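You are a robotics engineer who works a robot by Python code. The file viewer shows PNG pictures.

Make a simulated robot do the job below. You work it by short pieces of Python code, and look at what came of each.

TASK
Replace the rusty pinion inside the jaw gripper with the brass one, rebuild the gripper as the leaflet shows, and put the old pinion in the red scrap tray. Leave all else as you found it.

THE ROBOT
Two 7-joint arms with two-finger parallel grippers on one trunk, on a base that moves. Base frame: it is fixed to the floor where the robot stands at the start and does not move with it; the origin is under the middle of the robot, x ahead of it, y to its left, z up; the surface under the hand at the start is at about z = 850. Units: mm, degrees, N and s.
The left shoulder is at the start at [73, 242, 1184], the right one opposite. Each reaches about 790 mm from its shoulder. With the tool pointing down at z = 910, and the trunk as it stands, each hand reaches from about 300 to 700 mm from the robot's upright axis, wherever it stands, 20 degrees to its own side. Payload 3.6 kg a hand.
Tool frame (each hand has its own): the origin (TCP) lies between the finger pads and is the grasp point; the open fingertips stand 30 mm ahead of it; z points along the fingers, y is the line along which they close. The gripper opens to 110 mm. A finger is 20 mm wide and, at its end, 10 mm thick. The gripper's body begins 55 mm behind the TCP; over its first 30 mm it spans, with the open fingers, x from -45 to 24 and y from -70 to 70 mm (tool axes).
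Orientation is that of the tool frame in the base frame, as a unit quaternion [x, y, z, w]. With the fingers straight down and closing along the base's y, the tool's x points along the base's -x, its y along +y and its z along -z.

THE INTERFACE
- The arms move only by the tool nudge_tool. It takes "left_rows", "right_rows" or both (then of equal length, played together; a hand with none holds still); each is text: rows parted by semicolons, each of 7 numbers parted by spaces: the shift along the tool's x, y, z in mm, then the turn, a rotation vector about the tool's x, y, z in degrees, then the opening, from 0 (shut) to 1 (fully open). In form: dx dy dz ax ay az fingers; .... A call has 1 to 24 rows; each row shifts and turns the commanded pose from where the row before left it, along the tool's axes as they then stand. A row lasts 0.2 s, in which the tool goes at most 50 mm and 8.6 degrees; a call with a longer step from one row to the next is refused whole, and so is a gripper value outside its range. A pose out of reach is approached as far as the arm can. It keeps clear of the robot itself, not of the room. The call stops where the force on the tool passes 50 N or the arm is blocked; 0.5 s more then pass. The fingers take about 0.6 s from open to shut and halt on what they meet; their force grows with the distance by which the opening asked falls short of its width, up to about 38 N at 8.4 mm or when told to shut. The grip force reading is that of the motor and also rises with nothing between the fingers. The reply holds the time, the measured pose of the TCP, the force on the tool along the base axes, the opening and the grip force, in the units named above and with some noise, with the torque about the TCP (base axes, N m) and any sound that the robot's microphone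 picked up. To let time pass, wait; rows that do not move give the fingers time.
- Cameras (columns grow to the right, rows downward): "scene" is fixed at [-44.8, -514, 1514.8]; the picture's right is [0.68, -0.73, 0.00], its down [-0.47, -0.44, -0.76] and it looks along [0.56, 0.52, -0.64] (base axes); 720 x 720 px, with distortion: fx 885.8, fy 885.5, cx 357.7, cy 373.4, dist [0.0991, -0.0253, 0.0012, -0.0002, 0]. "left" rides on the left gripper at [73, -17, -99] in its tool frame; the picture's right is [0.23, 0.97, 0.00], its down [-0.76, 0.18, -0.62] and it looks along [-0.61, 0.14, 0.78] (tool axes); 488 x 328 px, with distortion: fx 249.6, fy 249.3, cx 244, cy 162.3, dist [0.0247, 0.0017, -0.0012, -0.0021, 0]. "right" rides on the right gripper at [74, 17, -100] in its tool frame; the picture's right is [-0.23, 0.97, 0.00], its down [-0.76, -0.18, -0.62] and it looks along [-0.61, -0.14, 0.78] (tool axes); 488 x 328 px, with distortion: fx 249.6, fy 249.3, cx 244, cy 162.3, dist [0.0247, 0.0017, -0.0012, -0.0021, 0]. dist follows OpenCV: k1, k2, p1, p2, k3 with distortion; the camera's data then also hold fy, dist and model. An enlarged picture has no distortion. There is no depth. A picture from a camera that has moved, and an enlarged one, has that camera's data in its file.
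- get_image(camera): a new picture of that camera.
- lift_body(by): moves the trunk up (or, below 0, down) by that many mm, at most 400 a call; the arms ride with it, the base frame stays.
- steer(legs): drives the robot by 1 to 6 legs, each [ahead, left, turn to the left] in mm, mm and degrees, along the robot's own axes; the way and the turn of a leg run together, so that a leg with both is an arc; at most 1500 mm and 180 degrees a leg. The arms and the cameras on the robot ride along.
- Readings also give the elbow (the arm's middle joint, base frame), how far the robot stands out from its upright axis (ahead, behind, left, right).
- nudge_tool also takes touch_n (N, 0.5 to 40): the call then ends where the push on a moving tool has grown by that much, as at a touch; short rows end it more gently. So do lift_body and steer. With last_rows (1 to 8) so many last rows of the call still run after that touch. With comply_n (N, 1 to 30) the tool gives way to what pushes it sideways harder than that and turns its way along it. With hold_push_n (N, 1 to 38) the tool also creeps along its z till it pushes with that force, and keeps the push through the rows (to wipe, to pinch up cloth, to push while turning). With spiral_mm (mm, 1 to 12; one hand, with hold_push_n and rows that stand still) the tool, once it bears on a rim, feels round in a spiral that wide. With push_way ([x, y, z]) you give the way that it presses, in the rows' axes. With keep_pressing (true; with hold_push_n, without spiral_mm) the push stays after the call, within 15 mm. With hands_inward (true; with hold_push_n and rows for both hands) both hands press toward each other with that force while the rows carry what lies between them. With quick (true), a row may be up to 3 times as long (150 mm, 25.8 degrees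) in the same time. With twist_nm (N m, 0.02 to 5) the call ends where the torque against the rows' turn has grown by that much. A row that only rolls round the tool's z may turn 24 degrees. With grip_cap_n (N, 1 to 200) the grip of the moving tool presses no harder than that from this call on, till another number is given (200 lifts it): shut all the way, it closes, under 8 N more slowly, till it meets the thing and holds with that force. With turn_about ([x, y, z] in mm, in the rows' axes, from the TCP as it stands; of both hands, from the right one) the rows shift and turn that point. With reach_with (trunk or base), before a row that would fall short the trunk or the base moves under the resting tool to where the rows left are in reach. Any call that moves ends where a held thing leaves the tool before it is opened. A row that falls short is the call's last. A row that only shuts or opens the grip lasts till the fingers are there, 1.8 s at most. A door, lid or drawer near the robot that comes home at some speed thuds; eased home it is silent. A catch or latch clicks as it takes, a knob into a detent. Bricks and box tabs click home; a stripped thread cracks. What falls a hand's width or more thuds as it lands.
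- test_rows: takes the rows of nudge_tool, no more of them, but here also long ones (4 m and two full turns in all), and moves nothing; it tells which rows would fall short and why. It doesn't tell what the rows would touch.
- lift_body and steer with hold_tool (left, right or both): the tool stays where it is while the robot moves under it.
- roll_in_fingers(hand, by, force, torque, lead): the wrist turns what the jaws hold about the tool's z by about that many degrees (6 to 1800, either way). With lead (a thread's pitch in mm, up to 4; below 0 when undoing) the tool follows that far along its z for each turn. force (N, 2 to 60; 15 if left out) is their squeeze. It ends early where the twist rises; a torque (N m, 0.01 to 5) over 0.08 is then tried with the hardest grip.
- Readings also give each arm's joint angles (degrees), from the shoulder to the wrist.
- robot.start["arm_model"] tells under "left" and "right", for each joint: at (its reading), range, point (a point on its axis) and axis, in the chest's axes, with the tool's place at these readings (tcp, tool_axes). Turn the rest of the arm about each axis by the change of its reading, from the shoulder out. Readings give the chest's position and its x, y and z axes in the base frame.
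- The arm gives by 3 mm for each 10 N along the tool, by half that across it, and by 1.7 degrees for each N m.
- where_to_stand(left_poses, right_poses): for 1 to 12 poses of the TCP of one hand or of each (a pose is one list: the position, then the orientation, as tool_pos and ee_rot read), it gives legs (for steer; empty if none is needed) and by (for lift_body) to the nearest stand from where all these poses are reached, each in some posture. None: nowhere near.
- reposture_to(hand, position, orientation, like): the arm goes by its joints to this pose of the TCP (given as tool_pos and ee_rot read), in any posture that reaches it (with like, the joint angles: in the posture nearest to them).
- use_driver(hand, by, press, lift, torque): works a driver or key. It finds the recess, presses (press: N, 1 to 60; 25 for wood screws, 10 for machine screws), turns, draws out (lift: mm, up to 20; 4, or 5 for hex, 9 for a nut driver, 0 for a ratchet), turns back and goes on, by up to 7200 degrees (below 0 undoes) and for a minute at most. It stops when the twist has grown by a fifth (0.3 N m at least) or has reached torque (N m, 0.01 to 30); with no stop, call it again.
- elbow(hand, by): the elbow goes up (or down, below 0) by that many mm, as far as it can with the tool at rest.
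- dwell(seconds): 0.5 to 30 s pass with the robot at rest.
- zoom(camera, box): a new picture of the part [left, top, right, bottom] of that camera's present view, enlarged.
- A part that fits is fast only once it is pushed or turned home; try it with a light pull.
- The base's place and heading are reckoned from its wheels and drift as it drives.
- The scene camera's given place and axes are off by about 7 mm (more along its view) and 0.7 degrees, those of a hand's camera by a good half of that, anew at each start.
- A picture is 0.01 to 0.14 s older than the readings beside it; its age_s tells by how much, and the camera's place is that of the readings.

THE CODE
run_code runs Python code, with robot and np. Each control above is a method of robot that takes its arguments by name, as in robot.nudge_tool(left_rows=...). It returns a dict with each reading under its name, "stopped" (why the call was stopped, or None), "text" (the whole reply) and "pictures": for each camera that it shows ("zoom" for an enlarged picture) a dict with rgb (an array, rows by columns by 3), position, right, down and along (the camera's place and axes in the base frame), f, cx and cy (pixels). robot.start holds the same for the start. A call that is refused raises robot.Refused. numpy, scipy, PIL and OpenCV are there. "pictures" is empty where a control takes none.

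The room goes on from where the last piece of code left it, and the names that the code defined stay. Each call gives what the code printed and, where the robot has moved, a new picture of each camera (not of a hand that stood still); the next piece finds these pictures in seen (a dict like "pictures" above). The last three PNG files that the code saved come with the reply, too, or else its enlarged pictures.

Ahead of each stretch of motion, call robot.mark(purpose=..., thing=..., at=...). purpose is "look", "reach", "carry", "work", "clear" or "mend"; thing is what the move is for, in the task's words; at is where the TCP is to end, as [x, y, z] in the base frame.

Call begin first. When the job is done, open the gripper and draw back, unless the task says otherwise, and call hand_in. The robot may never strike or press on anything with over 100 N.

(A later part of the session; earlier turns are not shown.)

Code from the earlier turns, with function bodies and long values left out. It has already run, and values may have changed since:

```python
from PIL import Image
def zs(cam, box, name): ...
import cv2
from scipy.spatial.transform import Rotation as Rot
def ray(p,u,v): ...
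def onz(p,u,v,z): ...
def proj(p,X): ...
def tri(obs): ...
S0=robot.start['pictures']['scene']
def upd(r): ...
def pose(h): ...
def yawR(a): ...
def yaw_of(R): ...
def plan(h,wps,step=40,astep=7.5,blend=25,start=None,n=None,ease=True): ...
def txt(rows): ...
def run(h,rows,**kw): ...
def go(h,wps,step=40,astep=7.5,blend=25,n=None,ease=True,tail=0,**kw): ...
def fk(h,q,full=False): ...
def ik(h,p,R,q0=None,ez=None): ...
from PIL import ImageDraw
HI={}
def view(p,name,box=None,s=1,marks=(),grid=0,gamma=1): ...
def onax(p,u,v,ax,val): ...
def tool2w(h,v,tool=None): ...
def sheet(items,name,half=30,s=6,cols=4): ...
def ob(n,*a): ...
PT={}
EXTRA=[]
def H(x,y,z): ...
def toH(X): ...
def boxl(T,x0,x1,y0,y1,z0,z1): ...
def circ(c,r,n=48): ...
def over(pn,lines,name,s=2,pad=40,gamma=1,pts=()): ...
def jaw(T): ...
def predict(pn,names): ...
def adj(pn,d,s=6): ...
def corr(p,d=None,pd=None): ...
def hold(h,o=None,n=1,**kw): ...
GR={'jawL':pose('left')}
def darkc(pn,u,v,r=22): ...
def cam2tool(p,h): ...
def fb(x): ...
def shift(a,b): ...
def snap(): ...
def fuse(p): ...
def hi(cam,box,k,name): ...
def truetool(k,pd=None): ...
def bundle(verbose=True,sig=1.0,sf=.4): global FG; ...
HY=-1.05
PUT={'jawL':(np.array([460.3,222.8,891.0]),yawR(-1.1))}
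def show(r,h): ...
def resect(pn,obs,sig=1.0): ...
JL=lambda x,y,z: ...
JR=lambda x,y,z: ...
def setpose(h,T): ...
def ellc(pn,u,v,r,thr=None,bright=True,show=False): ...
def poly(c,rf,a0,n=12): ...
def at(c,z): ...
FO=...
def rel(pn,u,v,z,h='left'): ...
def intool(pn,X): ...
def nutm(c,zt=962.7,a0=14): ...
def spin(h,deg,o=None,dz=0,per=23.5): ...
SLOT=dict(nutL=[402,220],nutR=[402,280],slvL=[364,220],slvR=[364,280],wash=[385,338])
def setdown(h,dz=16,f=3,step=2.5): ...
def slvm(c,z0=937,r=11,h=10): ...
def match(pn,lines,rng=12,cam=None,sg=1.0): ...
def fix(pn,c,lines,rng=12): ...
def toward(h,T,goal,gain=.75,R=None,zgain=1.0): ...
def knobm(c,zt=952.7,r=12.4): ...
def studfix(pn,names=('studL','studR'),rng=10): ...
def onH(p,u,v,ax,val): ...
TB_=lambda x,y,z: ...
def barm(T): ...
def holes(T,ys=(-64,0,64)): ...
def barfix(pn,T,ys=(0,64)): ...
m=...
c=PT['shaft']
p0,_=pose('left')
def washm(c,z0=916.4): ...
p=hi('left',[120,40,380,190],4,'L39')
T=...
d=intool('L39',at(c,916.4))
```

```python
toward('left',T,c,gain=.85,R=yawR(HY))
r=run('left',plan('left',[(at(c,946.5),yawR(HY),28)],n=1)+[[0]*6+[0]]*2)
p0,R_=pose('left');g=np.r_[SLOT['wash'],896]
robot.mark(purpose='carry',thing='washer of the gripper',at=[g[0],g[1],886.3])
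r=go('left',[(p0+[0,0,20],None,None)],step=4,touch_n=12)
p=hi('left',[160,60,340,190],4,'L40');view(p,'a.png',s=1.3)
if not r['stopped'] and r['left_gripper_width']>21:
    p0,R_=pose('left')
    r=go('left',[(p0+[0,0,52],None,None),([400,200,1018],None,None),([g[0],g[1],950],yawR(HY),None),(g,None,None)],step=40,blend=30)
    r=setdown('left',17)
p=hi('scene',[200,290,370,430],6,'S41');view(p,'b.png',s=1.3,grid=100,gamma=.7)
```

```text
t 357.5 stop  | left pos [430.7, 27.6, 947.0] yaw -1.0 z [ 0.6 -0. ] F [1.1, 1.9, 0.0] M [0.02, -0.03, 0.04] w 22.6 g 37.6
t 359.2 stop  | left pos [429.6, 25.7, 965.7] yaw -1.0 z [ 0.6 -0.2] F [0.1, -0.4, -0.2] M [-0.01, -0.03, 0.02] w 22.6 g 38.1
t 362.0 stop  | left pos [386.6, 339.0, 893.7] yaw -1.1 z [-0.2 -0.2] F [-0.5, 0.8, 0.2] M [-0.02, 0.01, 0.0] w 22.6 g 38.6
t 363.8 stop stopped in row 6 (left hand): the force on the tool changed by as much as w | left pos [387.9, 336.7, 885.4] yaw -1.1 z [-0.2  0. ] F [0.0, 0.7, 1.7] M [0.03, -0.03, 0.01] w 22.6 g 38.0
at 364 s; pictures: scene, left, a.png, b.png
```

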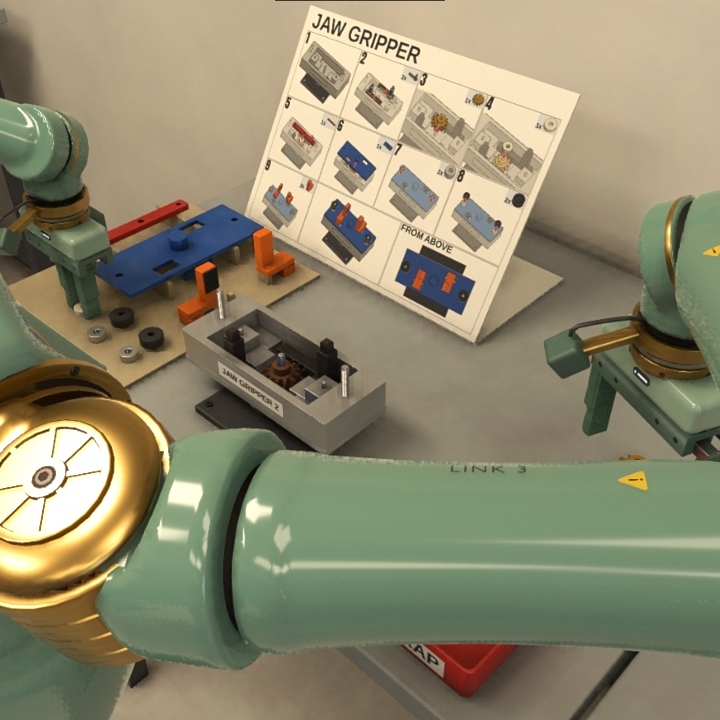

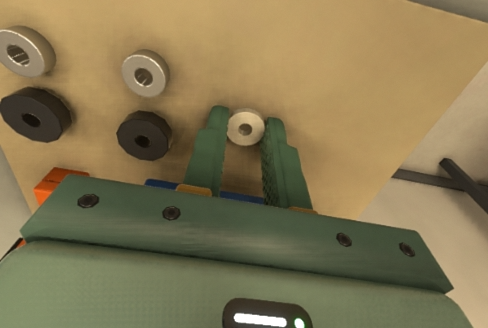

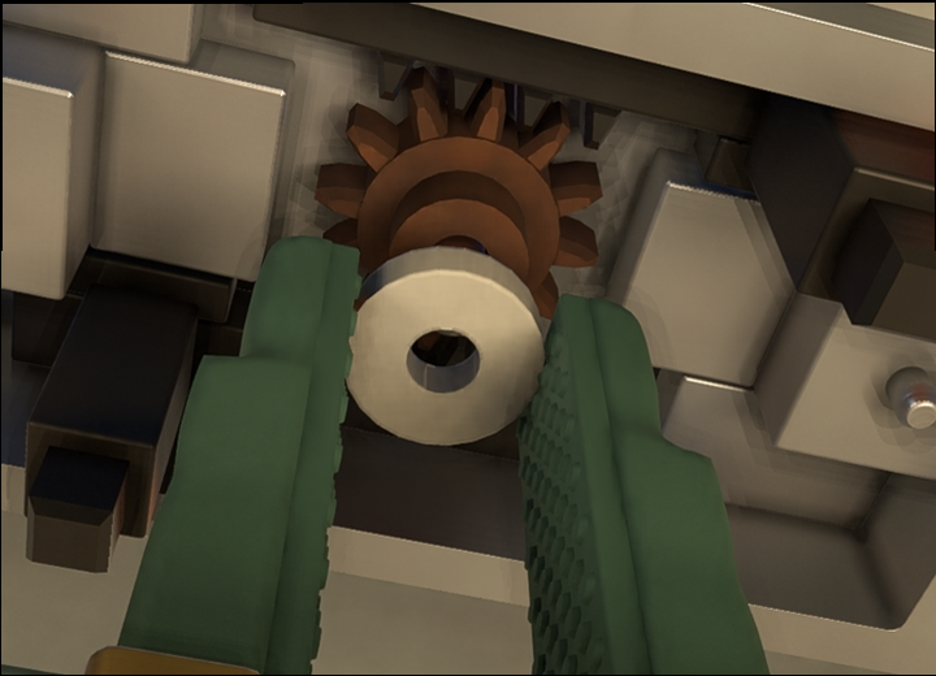

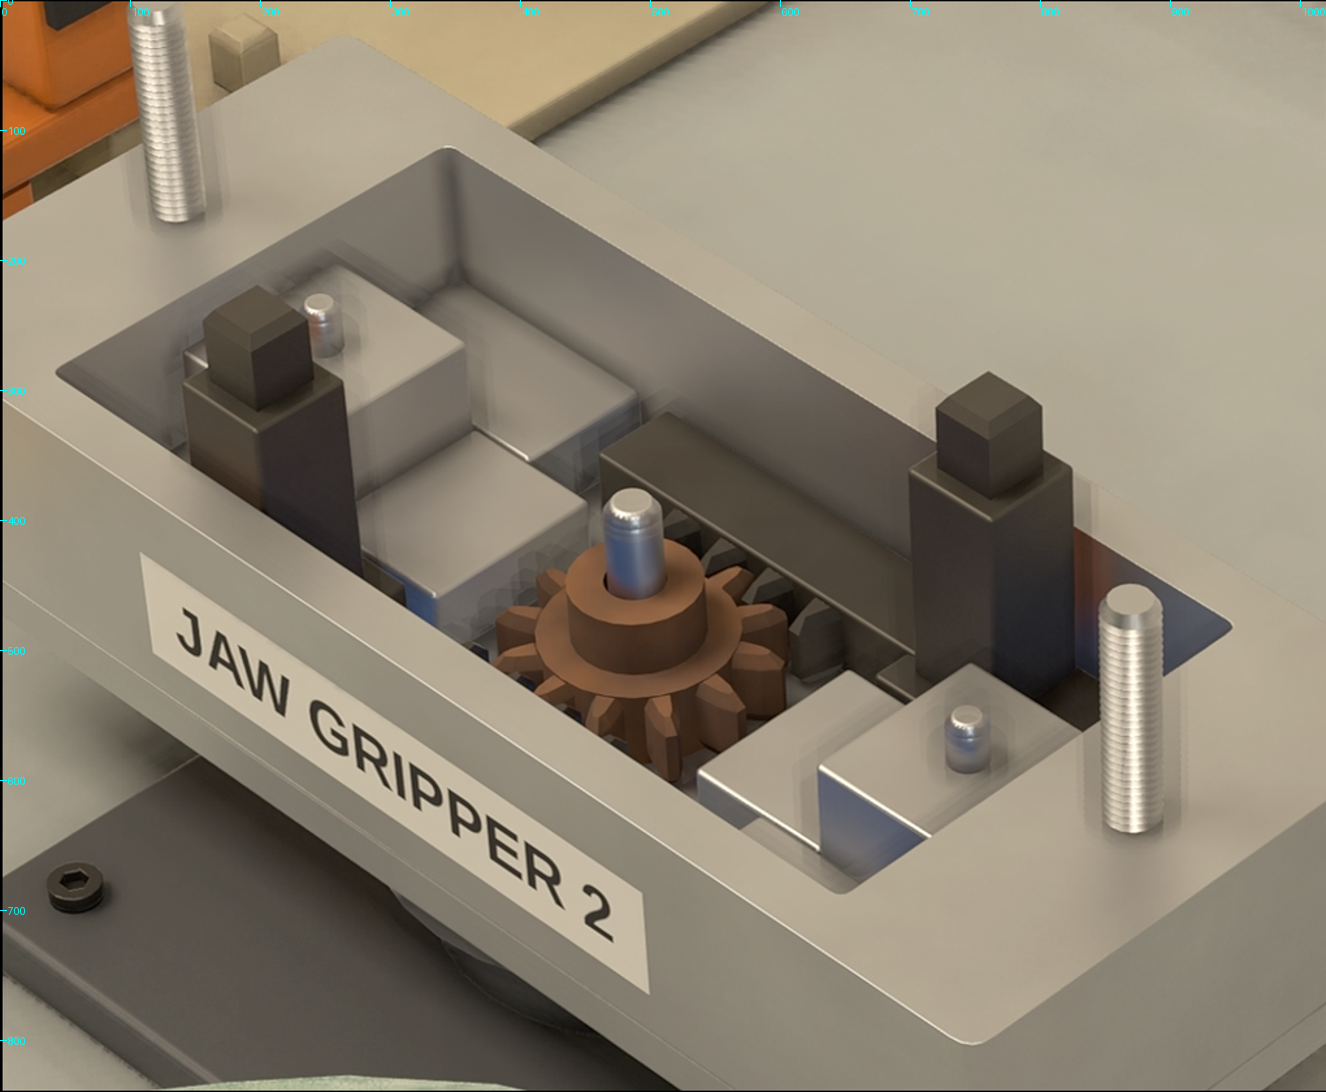

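```python
for n,rr in(('shaft',2.6),('pinL',1.9),('pinR',1.9)):
    for k in('S41','L38','L39'):
        ob(n,k,*(proj(corr(k),PT[n])+match(k,[circ(PT[n],rr)],5)))
for n in('studL','studR'):
    for k in('L38','L27','L29'): ob(n,k,*(proj(corr(k),PT[n])+match(k,[circ(PT[n],3)],5)))
bundle(verbose=False);HC=np.r_[(PT['studL']+PT['studR'])[:2]/2,0]
for n in('studL','studR','shaft','pinL','pinR'): print(n,PT[n],toH(PT[n]))
print('ledges',[toH(tri([(corr('S41'),a/1.3,b/1.3),(corr('L38'),u/.9,v/.9)])[0]) for a,b,u,v in[(700,772,661,196),(434,597,920,256)]])
def ortho(pn,c,z,half=30,s=12,yaw=None,gamma=.7):
    C=corr(pn);yaw=HY if yaw is None else yaw;Rz=Rot.from_euler('z',yaw,degrees=True)
    # picture up = +x, picture left = +y
    src=[proj(C,at(c,z)+Rz.apply([x,y,0])) for x,y in((half,half),(half,-half),(-half,-half),(-half,half))];W=int(2*half*s)
    M=cv2.getPerspectiveTransform(np.float32(src),np.float32([[0,0],[W,0],[W,W],[0,W]]))
    a=cv2.warpPerspective(HI[pn]['rgb'],M,(W,W),flags=cv2.INTER_CUBIC);return (255*(a/255.)**gamma).astype(np.uint8)
def spokes(a,ph,s=12,r0=13,r1=22,rs=(14.2,)):
    im=Image.fromarray(a);d=ImageDraw.Draw(im);m=a.shape[0]/2
    for t in np.radians(ph+30*np.arange(12)): d.line([m-s*r0*np.sin(t),m-s*r0*np.cos(t),m-s*r1*np.sin(t),m-s*r1*np.cos(t)],fill=(0,255,0))
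    for r_ in rs: d.ellipse([m-s*r_,m-s*r_,m+s*r_,m+s*r_],outline=(0,255,255))
    return np.array(im)
c=PT['shaft']
Image.fromarray(np.hstack([spokes(ortho('S41',c,907.5),0),spokes(ortho('L40',c,907.5),0)])).save('a.png')
print('brass',tri([(corr('Lbrass'),138,210),(corr('R1'),968,279)]))
S=corr(dict(S0,cam='scene'));print('tray',[onz(S,*q,885) for q in [(436,513),(549,592),(467,672),(356,578)]],onz(S,467,697,850))
for p_,yw in((at(c,938),HY),([595,-300,900],HY),([595,-300,900],-30),([360,-255,920],-20)):
    q,e,pts=ik('right',np.array(p_),yawR(yw));print(p_,yw,q,round(e,1),pts[3])
```

```text
cost 36.6 n 167
scene [-0.7, 0.28, -8.25, -0.35, 0.68, 0.45, -0.0] [1.25, 1.32, 3.74, 0.07, 0.07, 0.08, 0.36]
left [0.65, 0.21, -10.53, -0.4, -0.42, -0.34, 0.0] [0.25, 0.46, 0.71, 0.09, 0.08, 0.07, 0.25]
right [0.98, 3.0, 1.48, -0.09, 0.0, -0.08, 0.02] [0.83, 0.83, 0.87, 0.29, 0.27, 0.15, 0.4]
finger [ 9.8 -0.8 29.7] {'b1': array([ 23.5, -25.1, -64.6]), 'b2': array([ 23.5, -45.8, -64.6])}
big []
studL [432.6 121.1 967.1] [  0.   94.  967.1]
studR [429.2 -66.7 967.2] [ -0.  -94.  967.2]
shaft [430.5  26.9 930.8] [ -0.5  -0.3 930.8]
pinL [431.3  90.3 931.1] [ -0.8  63.1 931.1]
pinR [429.7 -36.8 929.8] [ -0.1 -64.1 929.8]
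ledges [array([-13.7, -26.3, 906.1]), array([-14.2,  26.2, 906.8])]
brass (array([ 603. , -305.3,  871.3]), array([0.5, 0.5]))
tray [array([ 402.8, -206.2,  885. ]), array([ 399.5, -330.6,  885. ]), array([ 292.4, -324.1,  885. ]), array([ 298.8, -200.3,  885. ])] [ 293.5 -326.6  850. ]
[430.5  26.9 938. ] -1.05 [ 100.3    6.9 -102.6   93.9 -116.5   92.6 -119.9] 0.0 [ 385.1 -252.2 1189.7]
[595, -300, 900] -1.05 [ 107.2   33.  -127.6   67.7  -90.    74.2 -172. ] 2.5 [ 345.7 -393.4 1209.7]
[595, -300, 900] -30 [  97.6   36.6 -108.4   66.1 -107.8   86.2 -146.5] 0.0 [ 338.9 -406.5 1172.8]
[360, -255, 920] -20 [ 104.5   62.1 -113.8  132.  -126.5   88.7 -115.3] 0.0 [ 241.8 -506.2 1191.9]
at 364 s; pictures: a.png
```

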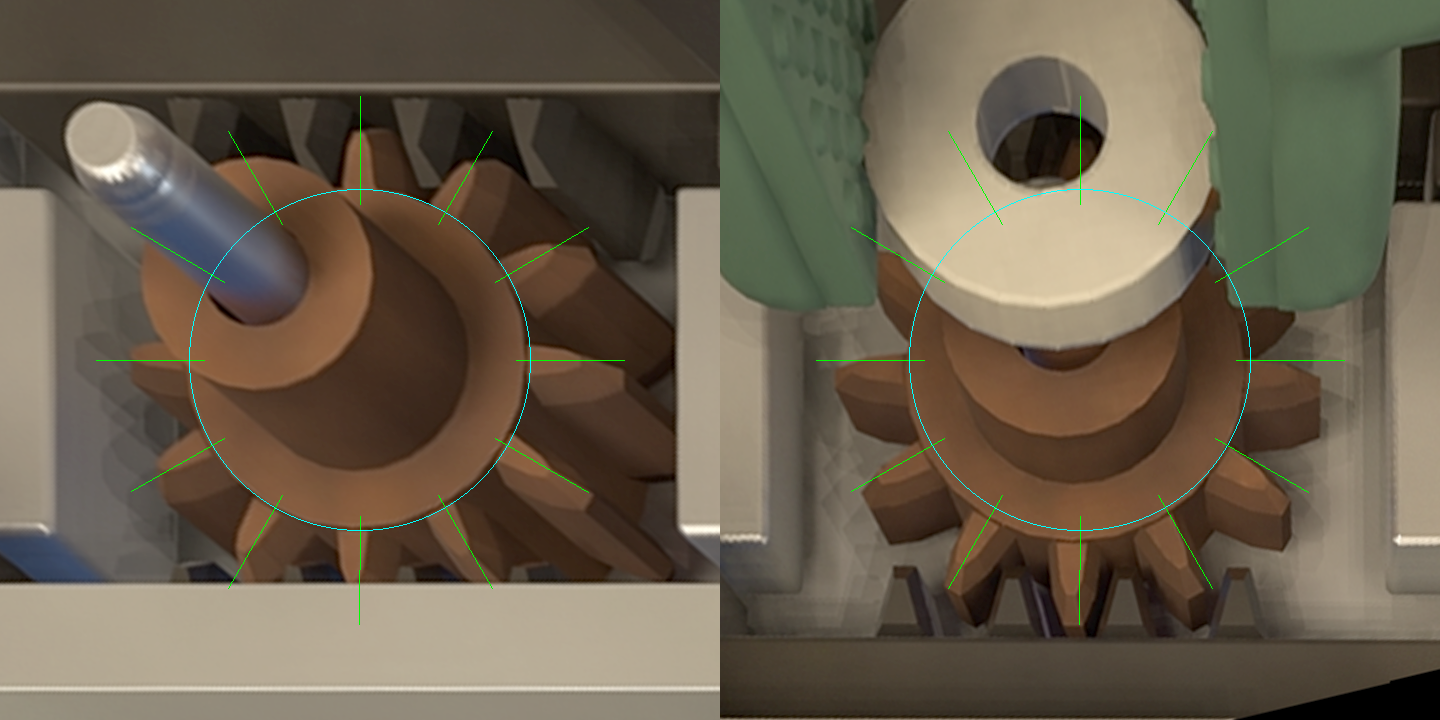

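```python
PT['shaft']=H(-.1,-.1,930.6);c=PT['shaft']
p=hi('right',[270,80,400,170],6,'R2')
robot.mark(purpose='reach',thing='rusty pinion',at=[c[0],c[1],938.6])
r=go('right',[([445,-130,1025],yawR(-10),50),([c[0],c[1]-6,1025],yawR(HY),30),([c[0],c[1],975],None,None)],step=40,blend=25,tail=2)
print(r['right_joint angles'],r['right_elbow']);show(r,'left')
p=hi('right',[30,0,460,200],4,'R3');C=corr('R3')
view(p,'b.png',s=.85,gamma=.7,grid=100,marks=[proj(C,PT[n]) for n in('studL','studR','shaft','pinL','pinR','labTL','labTR','labBL','labBR')])
```

```text
t 367.0 stop  | right pos [431.7, 24.6, 971.5] yaw -1.3 z [-0.4 -0.8] F [-1.0, 0.2, 0.1] M [0.02, 0.01, -0.01] w 30.0 g 0.2
[106.2, 7.3, -102.8, 95.0, -111.0, 93.3, -120.7] [381.3, -253.2, 1219.9]
t 367.0 stop  | left pos [387.4, 338.2, 886.1] yaw -1.1 z [-0.2 -0.2] F [-0.3, -0.5, 1.5] M [0.02, 0.0, -0.03] w 22.6 g 38.2
at 367 s; pictures: scene, right, b.png
```

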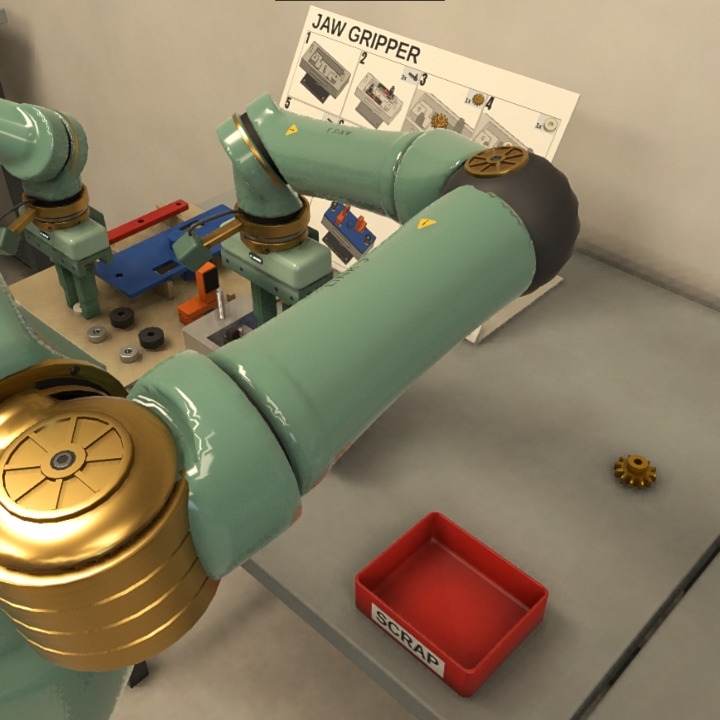

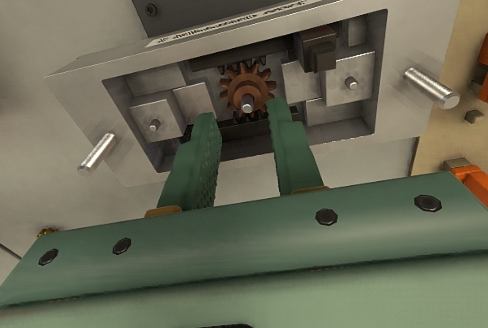

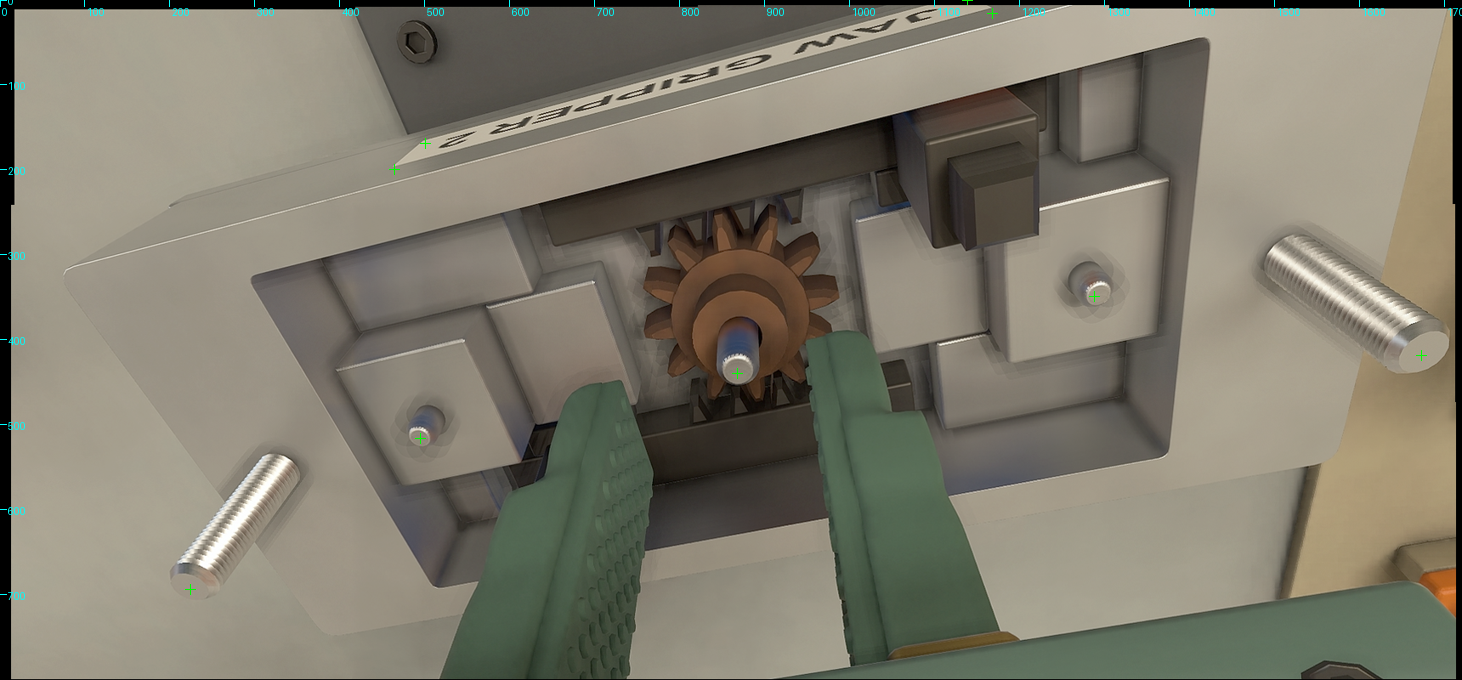

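```python
p=hi('scene',[580,415,700,535],6,'S42');view(p,'b.png',s=1.2,grid=50)
p=hi('scene',[345,500,565,710],3,'S43')
it=predict('R3',['studL','studR','shaft','pinL','pinR','labTR','labBR','bolt2'])+[('R3',622/.85,381/.85,'f'),('R3',653/.85,470/.85,'f'),('R3',807/.85,339/.85,'f')]
sheet(it,'a.png',half=30,s=5,cols=4)
```

```text
at 367 s; pictures: b.png, a.png
```

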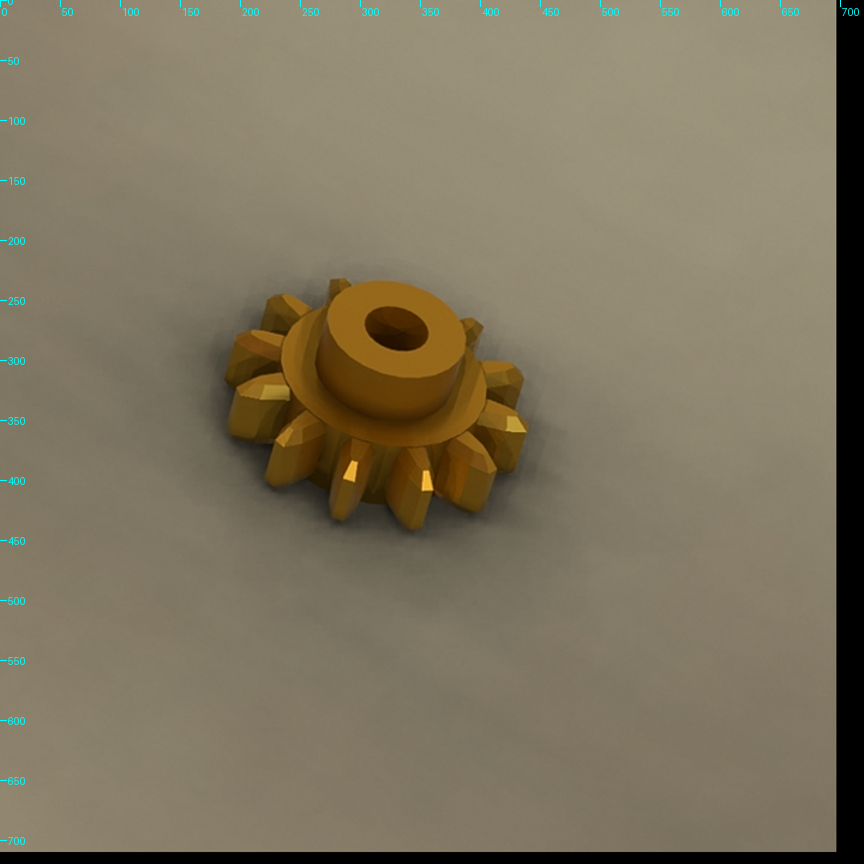

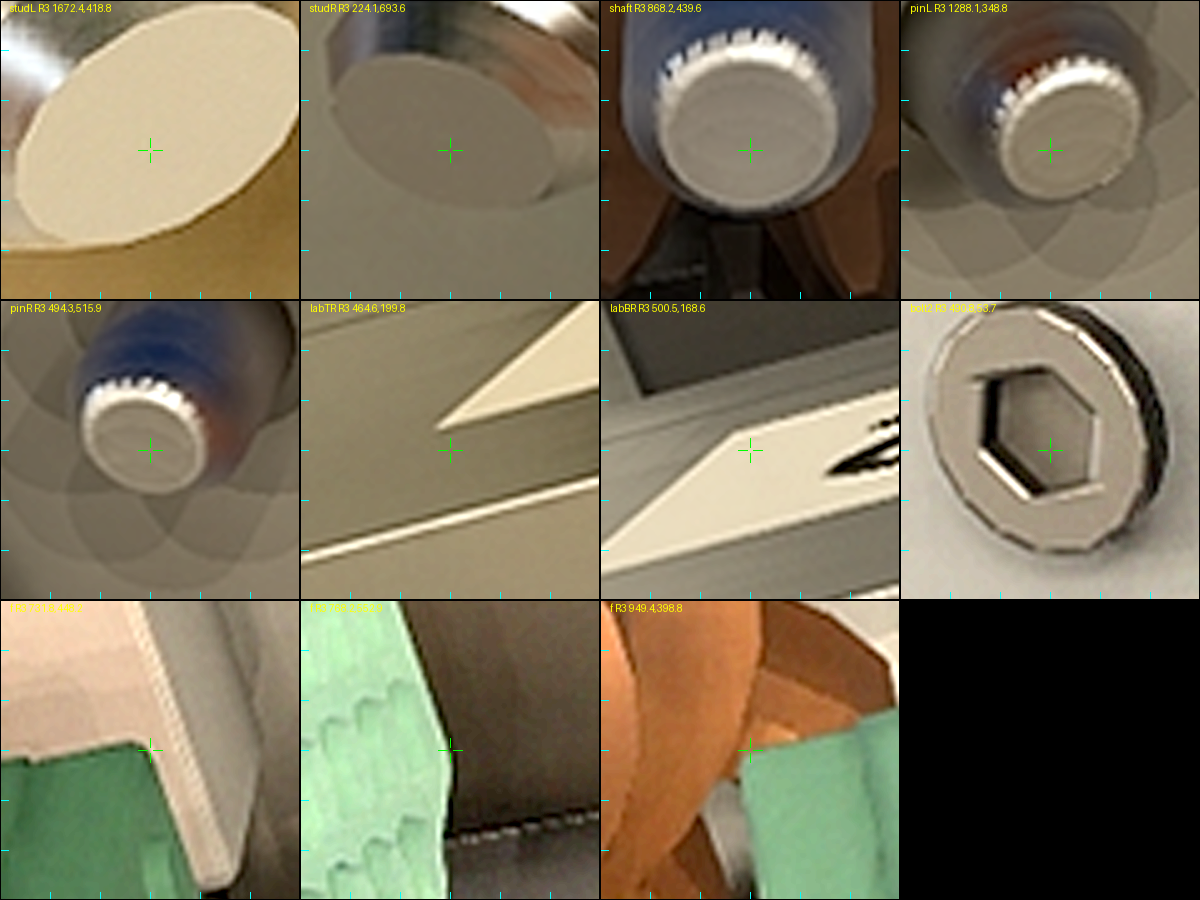

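```python
adj('R3',dict(studL=(9,-26),studR=(-8,-19),shaft=(-2,-19),pinL=(20,-15),pinR=(-6,-9),labTR=(-17,-19),labBR=(-14,-18),bolt2=(-12,-18)),s=5)
FO+=[('R3','right','R3',30,1,-1,731.2,446),('R3','right','R3',30,-1,-1,769,556),('R3','right','R3',30,1,1,947,399.5)]
ob('brass','Lbrass',138.3,210.3,'R1',968,279,'S42',330.5,273.7)
EXTRA.append(lambda X:np.r_[(X['shaft']-(X['pinL']+X['pinR'])/2)/.15,((X['shaft']-(X['studL']+X['studR'])/2)[:2])/.15,(X['pinL'][2]-X['pinR'][2])/.15])
bundle(verbose=False);HC=np.r_[(PT['studL']+PT['studR'])[:2]/2,0]
for n in('studL','studR','shaft','pinL','pinR','brass'): print(n,PT[n],toH(PT[n]))
T=truetool('R3');print(T[0],yaw_of(T[1]),T[1].apply([0,0,100]))
c=PT['shaft'];b=PT['brass']
Image.fromarray(np.hstack([spokes(ortho('R3',c,907.5),0),spokes(ortho('S42',b,b[2]-9),0)])).save('a.png')
S=corr('S43');view('S43','b.png',s=1.5,grid=50)
```

```text
cost 42.1 n 198
scene [-0.83, 0.03, -8.16, -0.36, 0.7, 0.4, -0.03] [1.19, 1.27, 3.54, 0.07, 0.07, 0.06, 0.36]
left [0.72, 0.22, -10.52, -0.41, -0.44, -0.37, -0.03] [0.23, 0.44, 0.69, 0.09, 0.07, 0.06, 0.24]
right [1.52, 3.03, 1.55, -0.1, -0.17, -0.12, 0.1] [0.47, 0.52, 0.76, 0.15, 0.16, 0.08, 0.36]
finger [ 9.8 -0.7 29.7] {'b1': array([ 23.6, -25.1, -64.6]), 'b2': array([ 23.6, -45.8, -64.6])}
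big [('shaft', 'L38', [-0.1, 2.8])]
studL [432.6 121.1 967.1] [ -0.1  93.9 967.1]
studR [429.2 -66.7 967.2] [  0.1 -93.9 967.2]
shaft [430.9  27.2 930.1] [  0.   -0.  930.1]
pinL [432.   91.2 930.1] [ -0.   64.  930.1]
pinR [429.7 -36.8 930. ] [ -0. -64. 930.]
brass [ 603.3 -305.8  870.7] [ 178.5 -329.8  870.7]
[431.6  25.1 973. ] -1.1945825788466349 [  -0.3   -0.7 -100. ]
at 367 s; pictures: a.png, b.png
```

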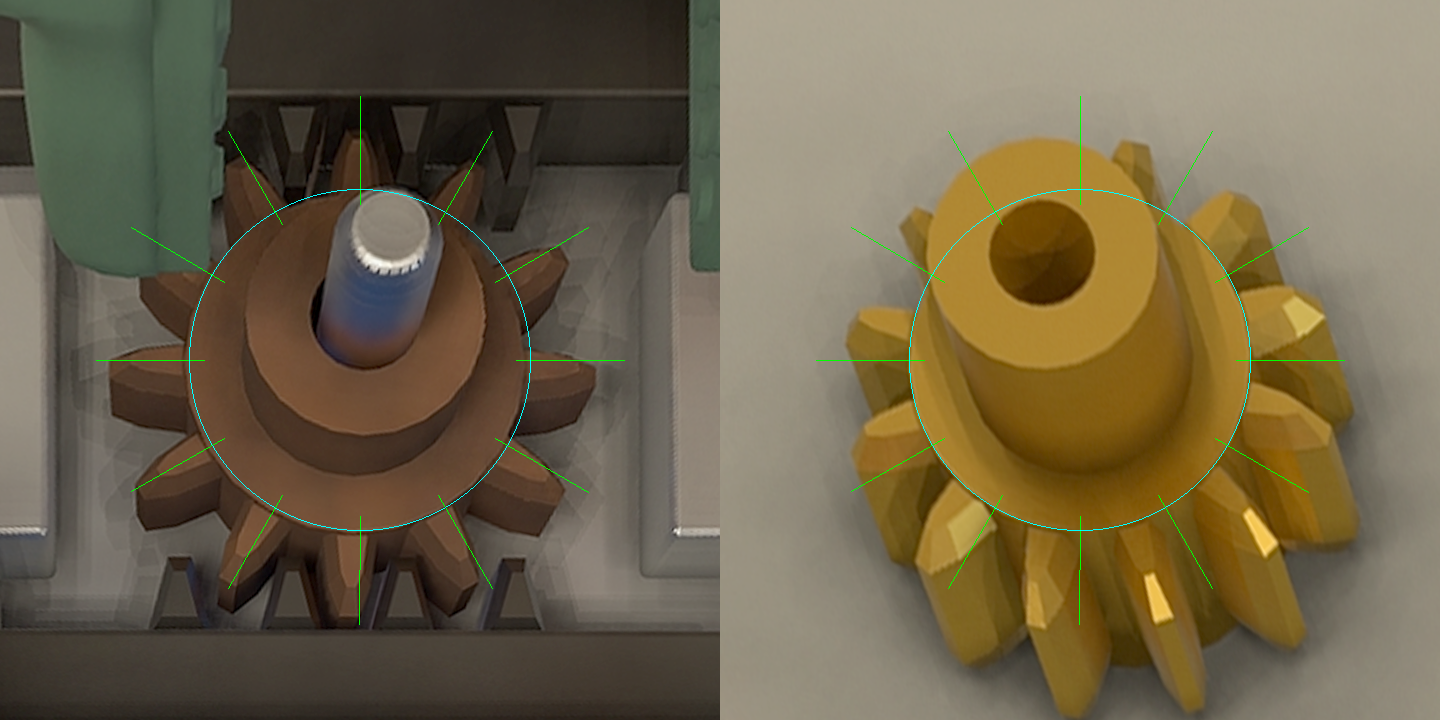

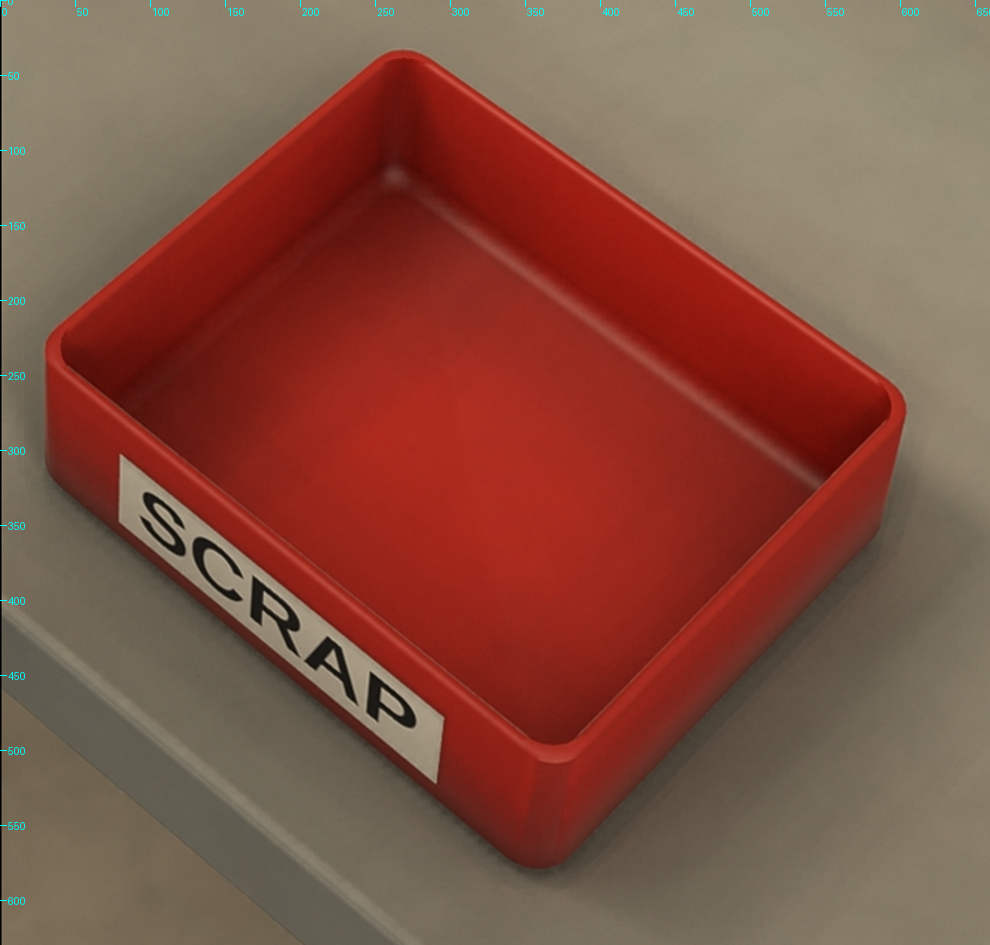

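```python
def hfix(pn,names=('shaft','pinL','pinR'),rng=9,extra=()):
    RR=dict(shaft=2.75,pinL=2.0,pinR=2.0,studL=3,studR=3)
    return resect(pn,[(n,proj(corr(pn),PT[n])+match(pn,[circ(PT[n],RR[n])],rng)) for n in names]+list(extra))
def hmarks(pn,names=('shaft','pinL','pinR')):
    RR=dict(shaft=2.75,pinL=2.0,pinR=2.0,studL=3,studR=3);return [circ(PT[n],RR[n]) for n in names]
toward('right',T,c,R=yawR(HY))
r=go('right',[(at(c,958),yawR(HY),None),(at(c,939.3),None,27)],step=6,touch_n=6,tail=1)
p=hi('right',[110,40,400,190],4,'R4');T=hfix('R4');d=intool('R4',at(c,907.5));print(d)
over('R4',hmarks('R4')+[circ(at(c,916.4),9.5)],'a.png',s=1.5,gamma=.7,pad=90)
```

```text
t 369.0 stop  | right pos [431.7, 29.5, 940.2] yaw -1.1 z [ 0.4 -0.2] F [-0.6, -0.1, 0.1] M [-0.03, -0.01, 0.02] w 27.1 g 0.1
resect [-0.43, -0.13, -0.21, 0.0, -0.03, -0.01] res [ 0.1 -0.5 -0.1  0.  -0.3  0.4] tool [430.7  29.3 940.1] yaw -1.18
[-0.2 -2.1 32.6]
at 369 s; pictures: scene, right, a.png
```

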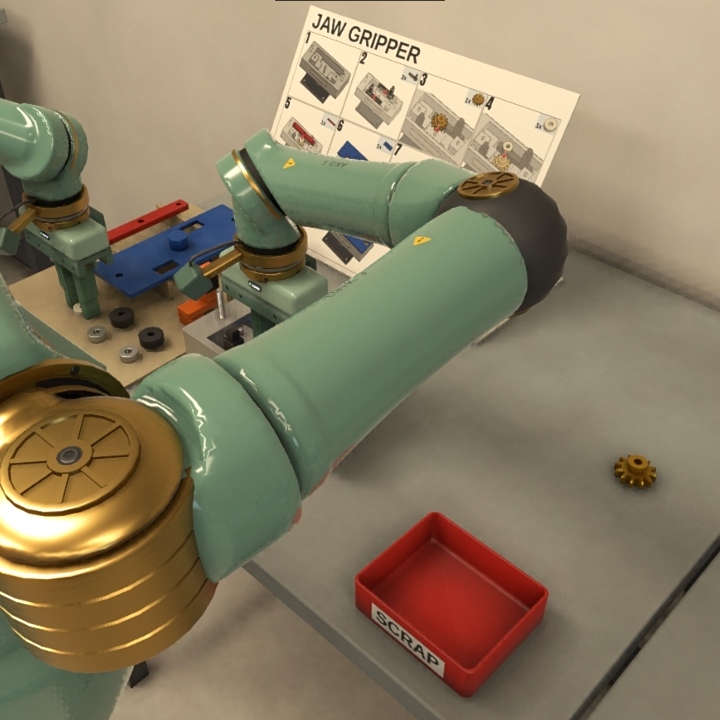

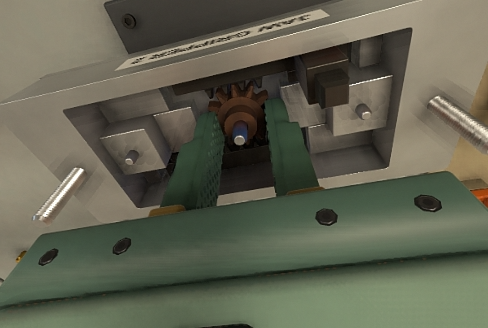

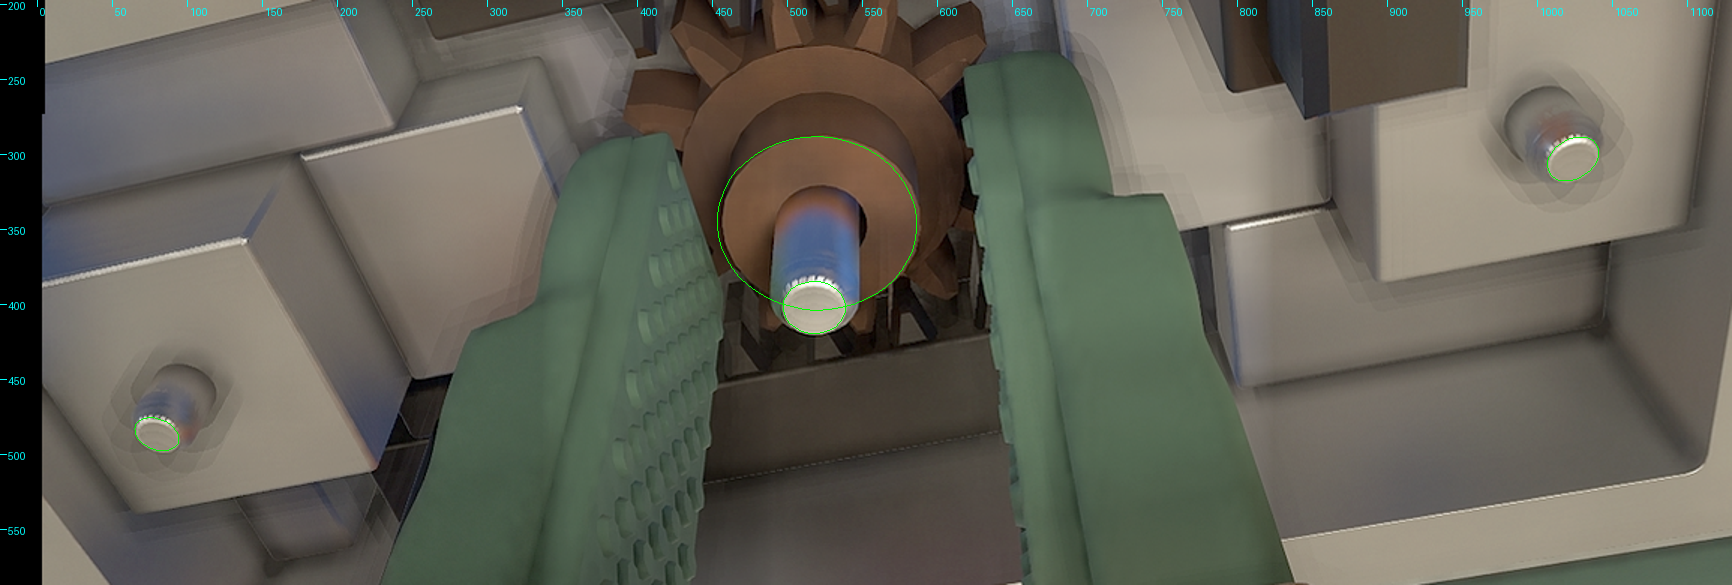

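```python
toward('right',T,c+[0,.2,0],gain=.9,R=yawR(HY))
r=run('right',plan('right',[(at(c+[0,.2,0],939.0),yawR(HY),23.5)],n=1)+[[0]*6+[23.5/110]]+[[0]*6+[0]]*2)
p=hi('right',[110,40,400,190],4,'R5');T=hfix('R5');GR['pin']=T;print(intool('R5',at(c,916.4)))
p0,R_=pose('right')
robot.mark(purpose='carry',thing='rusty pinion',at=[348,-265,897])
r=go('right',[(p0+[0,0,42],None,None)],step=4,touch_n=18)
p=hi('right',[110,20,400,190],4,'R6');view(p,'a.png',s=1.2,gamma=.7,grid=100)
```

```text
t 370.1 stop  | right pos [431.4, 27.8, 939.5] yaw -1.1 z [ 0.4 -0.2] F [0.2, -0.4, 0.2] M [-0.01, -0.01, 0.0] w 17.9 g 37.5
resect [-0.44, 0.34, -0.25, -0.02, -0.03, 0.01] res [-0.  -0.2  0.1  0.3 -0.4  0.1] tool [430.6  27.3 939.8] yaw -1.14
[-0.3 -0.1 23.4]
t 373.0 stop  | right pos [428.5, 27.6, 980.1] yaw -1.1 z [ 0.4 -0.2] F [0.1, 0.0, -1.9] M [0.0, 0.0, 0.0] w 17.9 g 37.9
at 373 s; pictures: scene, right, a.png
```

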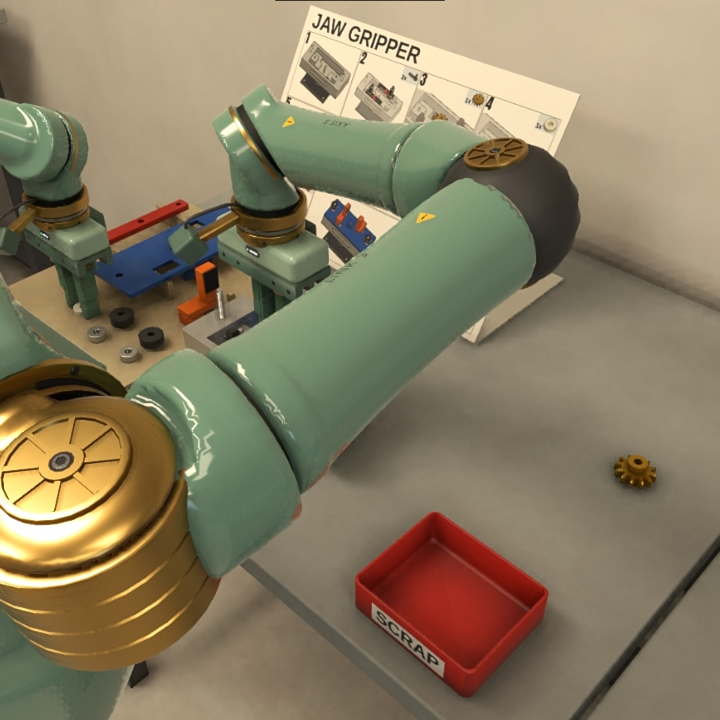

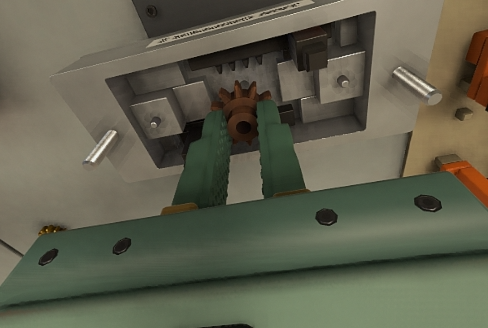

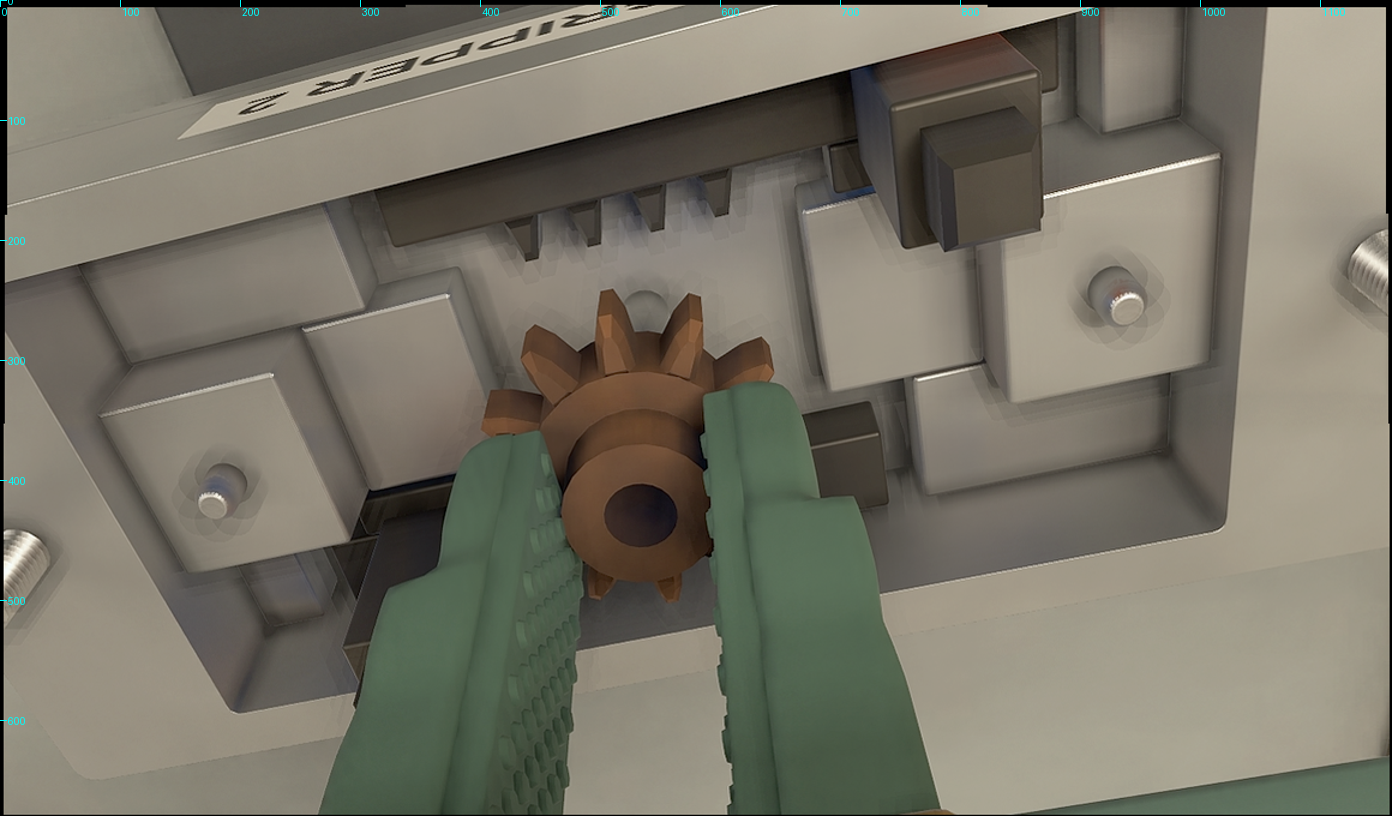

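```python
S=corr('S43');cs=[onz(S,u/1.5,v/1.5,885) for u,v in[(403,50),(906,405),(555,762),(45,345)]];print(cs,onz(S,540/1.5,868/1.5,850))
g=np.mean(cs,0);g[2]=910;print(g)
p0,R_=pose('right')
r=go('right',[(p0+[0,0,48],None,None),([385,-150,1028],yawR(-6),None),([g[0],g[1],975],yawR(-12),None),(g,None,None)],step=40,blend=30)
r=setdown('right',20,f=3,step=3)
print(r['right_joint angles'])
p=hi('scene',[200,290,370,430],6,'S44');view(p,'b.png',s=1,grid=100,gamma=.7)
```

```text
[array([ 403.6, -204.4,  885. ]), array([ 399.1, -330.4,  885. ]), array([ 293.2, -326.4,  885. ]), array([ 298.5, -199.6,  885. ])] [ 293.1 -326.7  850. ]
[ 348.6 -265.2  910. ]
t 375.7 stop  | right pos [351.6, -265.0, 908.6] yaw -11.9 z [-0.5  0.7] F [0.3, 0.0, -0.4] M [0.02, -0.02, 0.01] w 17.9 g 37.4
t 377.3 stop stopped in row 6 (right hand): the force on the tool changed by as much as  | right pos [351.0, -265.0, 898.5] yaw -11.8 z [-0.3  0.6] F [-0.3, 0.0, -0.8] M [-0.04, 0.0, 0.01] w 17.9 g 38.0
[103.5, 64.5, -116.8, 132.7, -128.5, 85.6, -123.2]
at 377 s; pictures: scene, right, b.png
```

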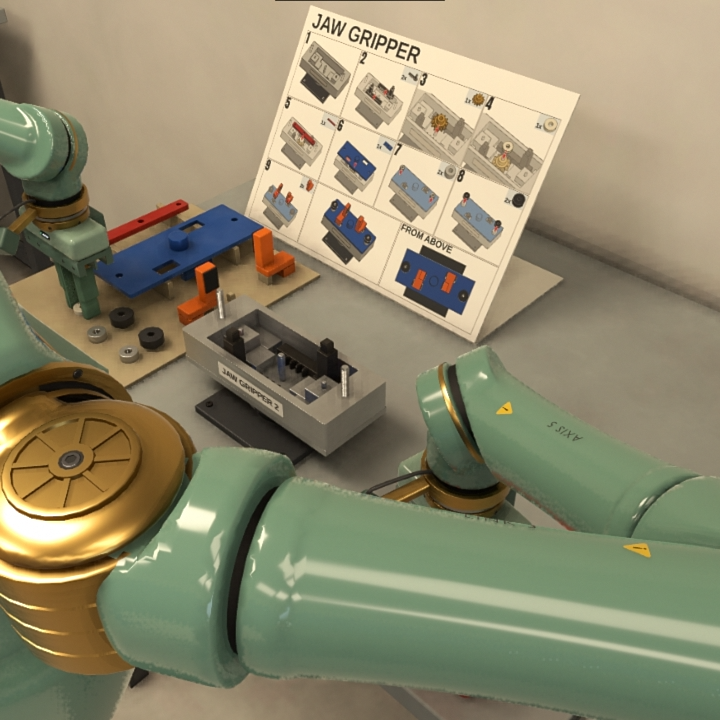

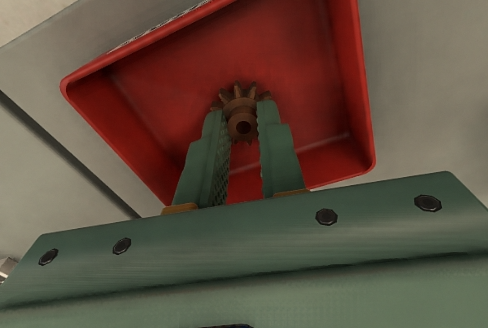

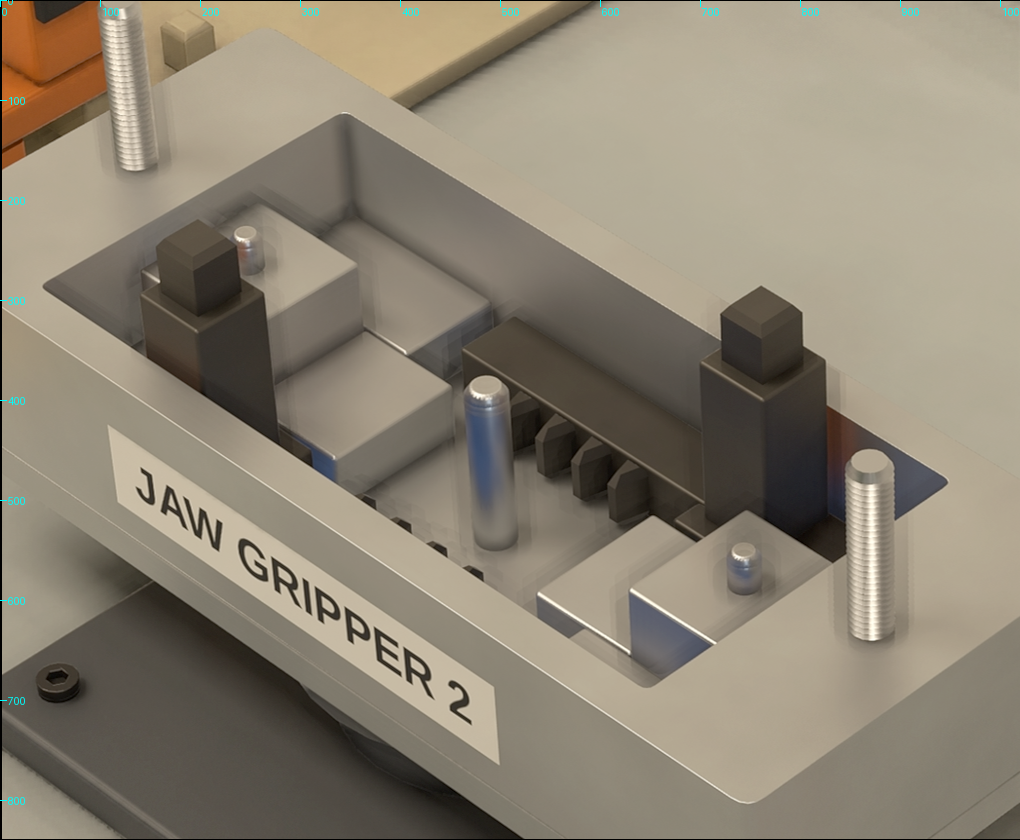

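```python
b=PT['brass']
robot.mark(purpose='clear',thing='rusty pinion',at=list(pose('right')[0]+[0,0,50]))
run('right',[[0,0,.7,0,0,0,0],[0]*6+[31/110]]);p0,_=pose('right')
rows=plan('right',[(p0+[0,0,58],None,None),([b[0]-15,b[1],955],yawR(-15),None),([b[0],b[1],918],None,None)],step=40,blend=30);rows+=[[0]*6+[rows[-1][6]]]*2
t=robot.test_rows(right_rows=txt(rows))['text'];print(t)
if t.startswith('every'):
    robot.mark(purpose='reach',thing='brass pinion',at=[b[0],b[1],894])
    r=run('right',rows);print(r['right_joint angles'])
    def pinm(c): return [circ(c,9.5),circ(c,4.4)]
    p=hi('right',[180,50,320,170],6,'R7');T=fix('R7',b,pinm(b),rng=16)
    Image.fromarray(np.hstack([spokes(ortho('R7',b,b[2]-9),16),spokes(ortho('S42',b,b[2]-9),16)])).save('a.png');over('R7',pinm(b),'b.png',s=2,pad=120)
```

```text
t 377.9 stop  | right pos [351.4, -265.2, 898.1] yaw -11.8 z [-0.5  0.7] F [0.8, 0.4, 0.6] M [0.04, 0.02, 0.02] w 31.0 g 0.1
every row is in reach
t 380.5 stop  | right pos [605.2, -305.5, 917.6] yaw -14.9 z [-0.3 -0.4] F [-0.3, -0.5, 0.7] M [0.02, 0.0, -0.01] w 31.0 g 0.1
[100.2, 36.1, -109.1, 63.9, -106.8, 88.9, -164.9]
shift [ -4.  -12.2]
resect [0.35, 1.02, 0.24, -0.07, 0.02, 0.0] res [0.  0.1] tool [ 605.3 -305.9  918. ] yaw -14.94
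at 381 s; pictures: scene, right, a.png, b.png
```

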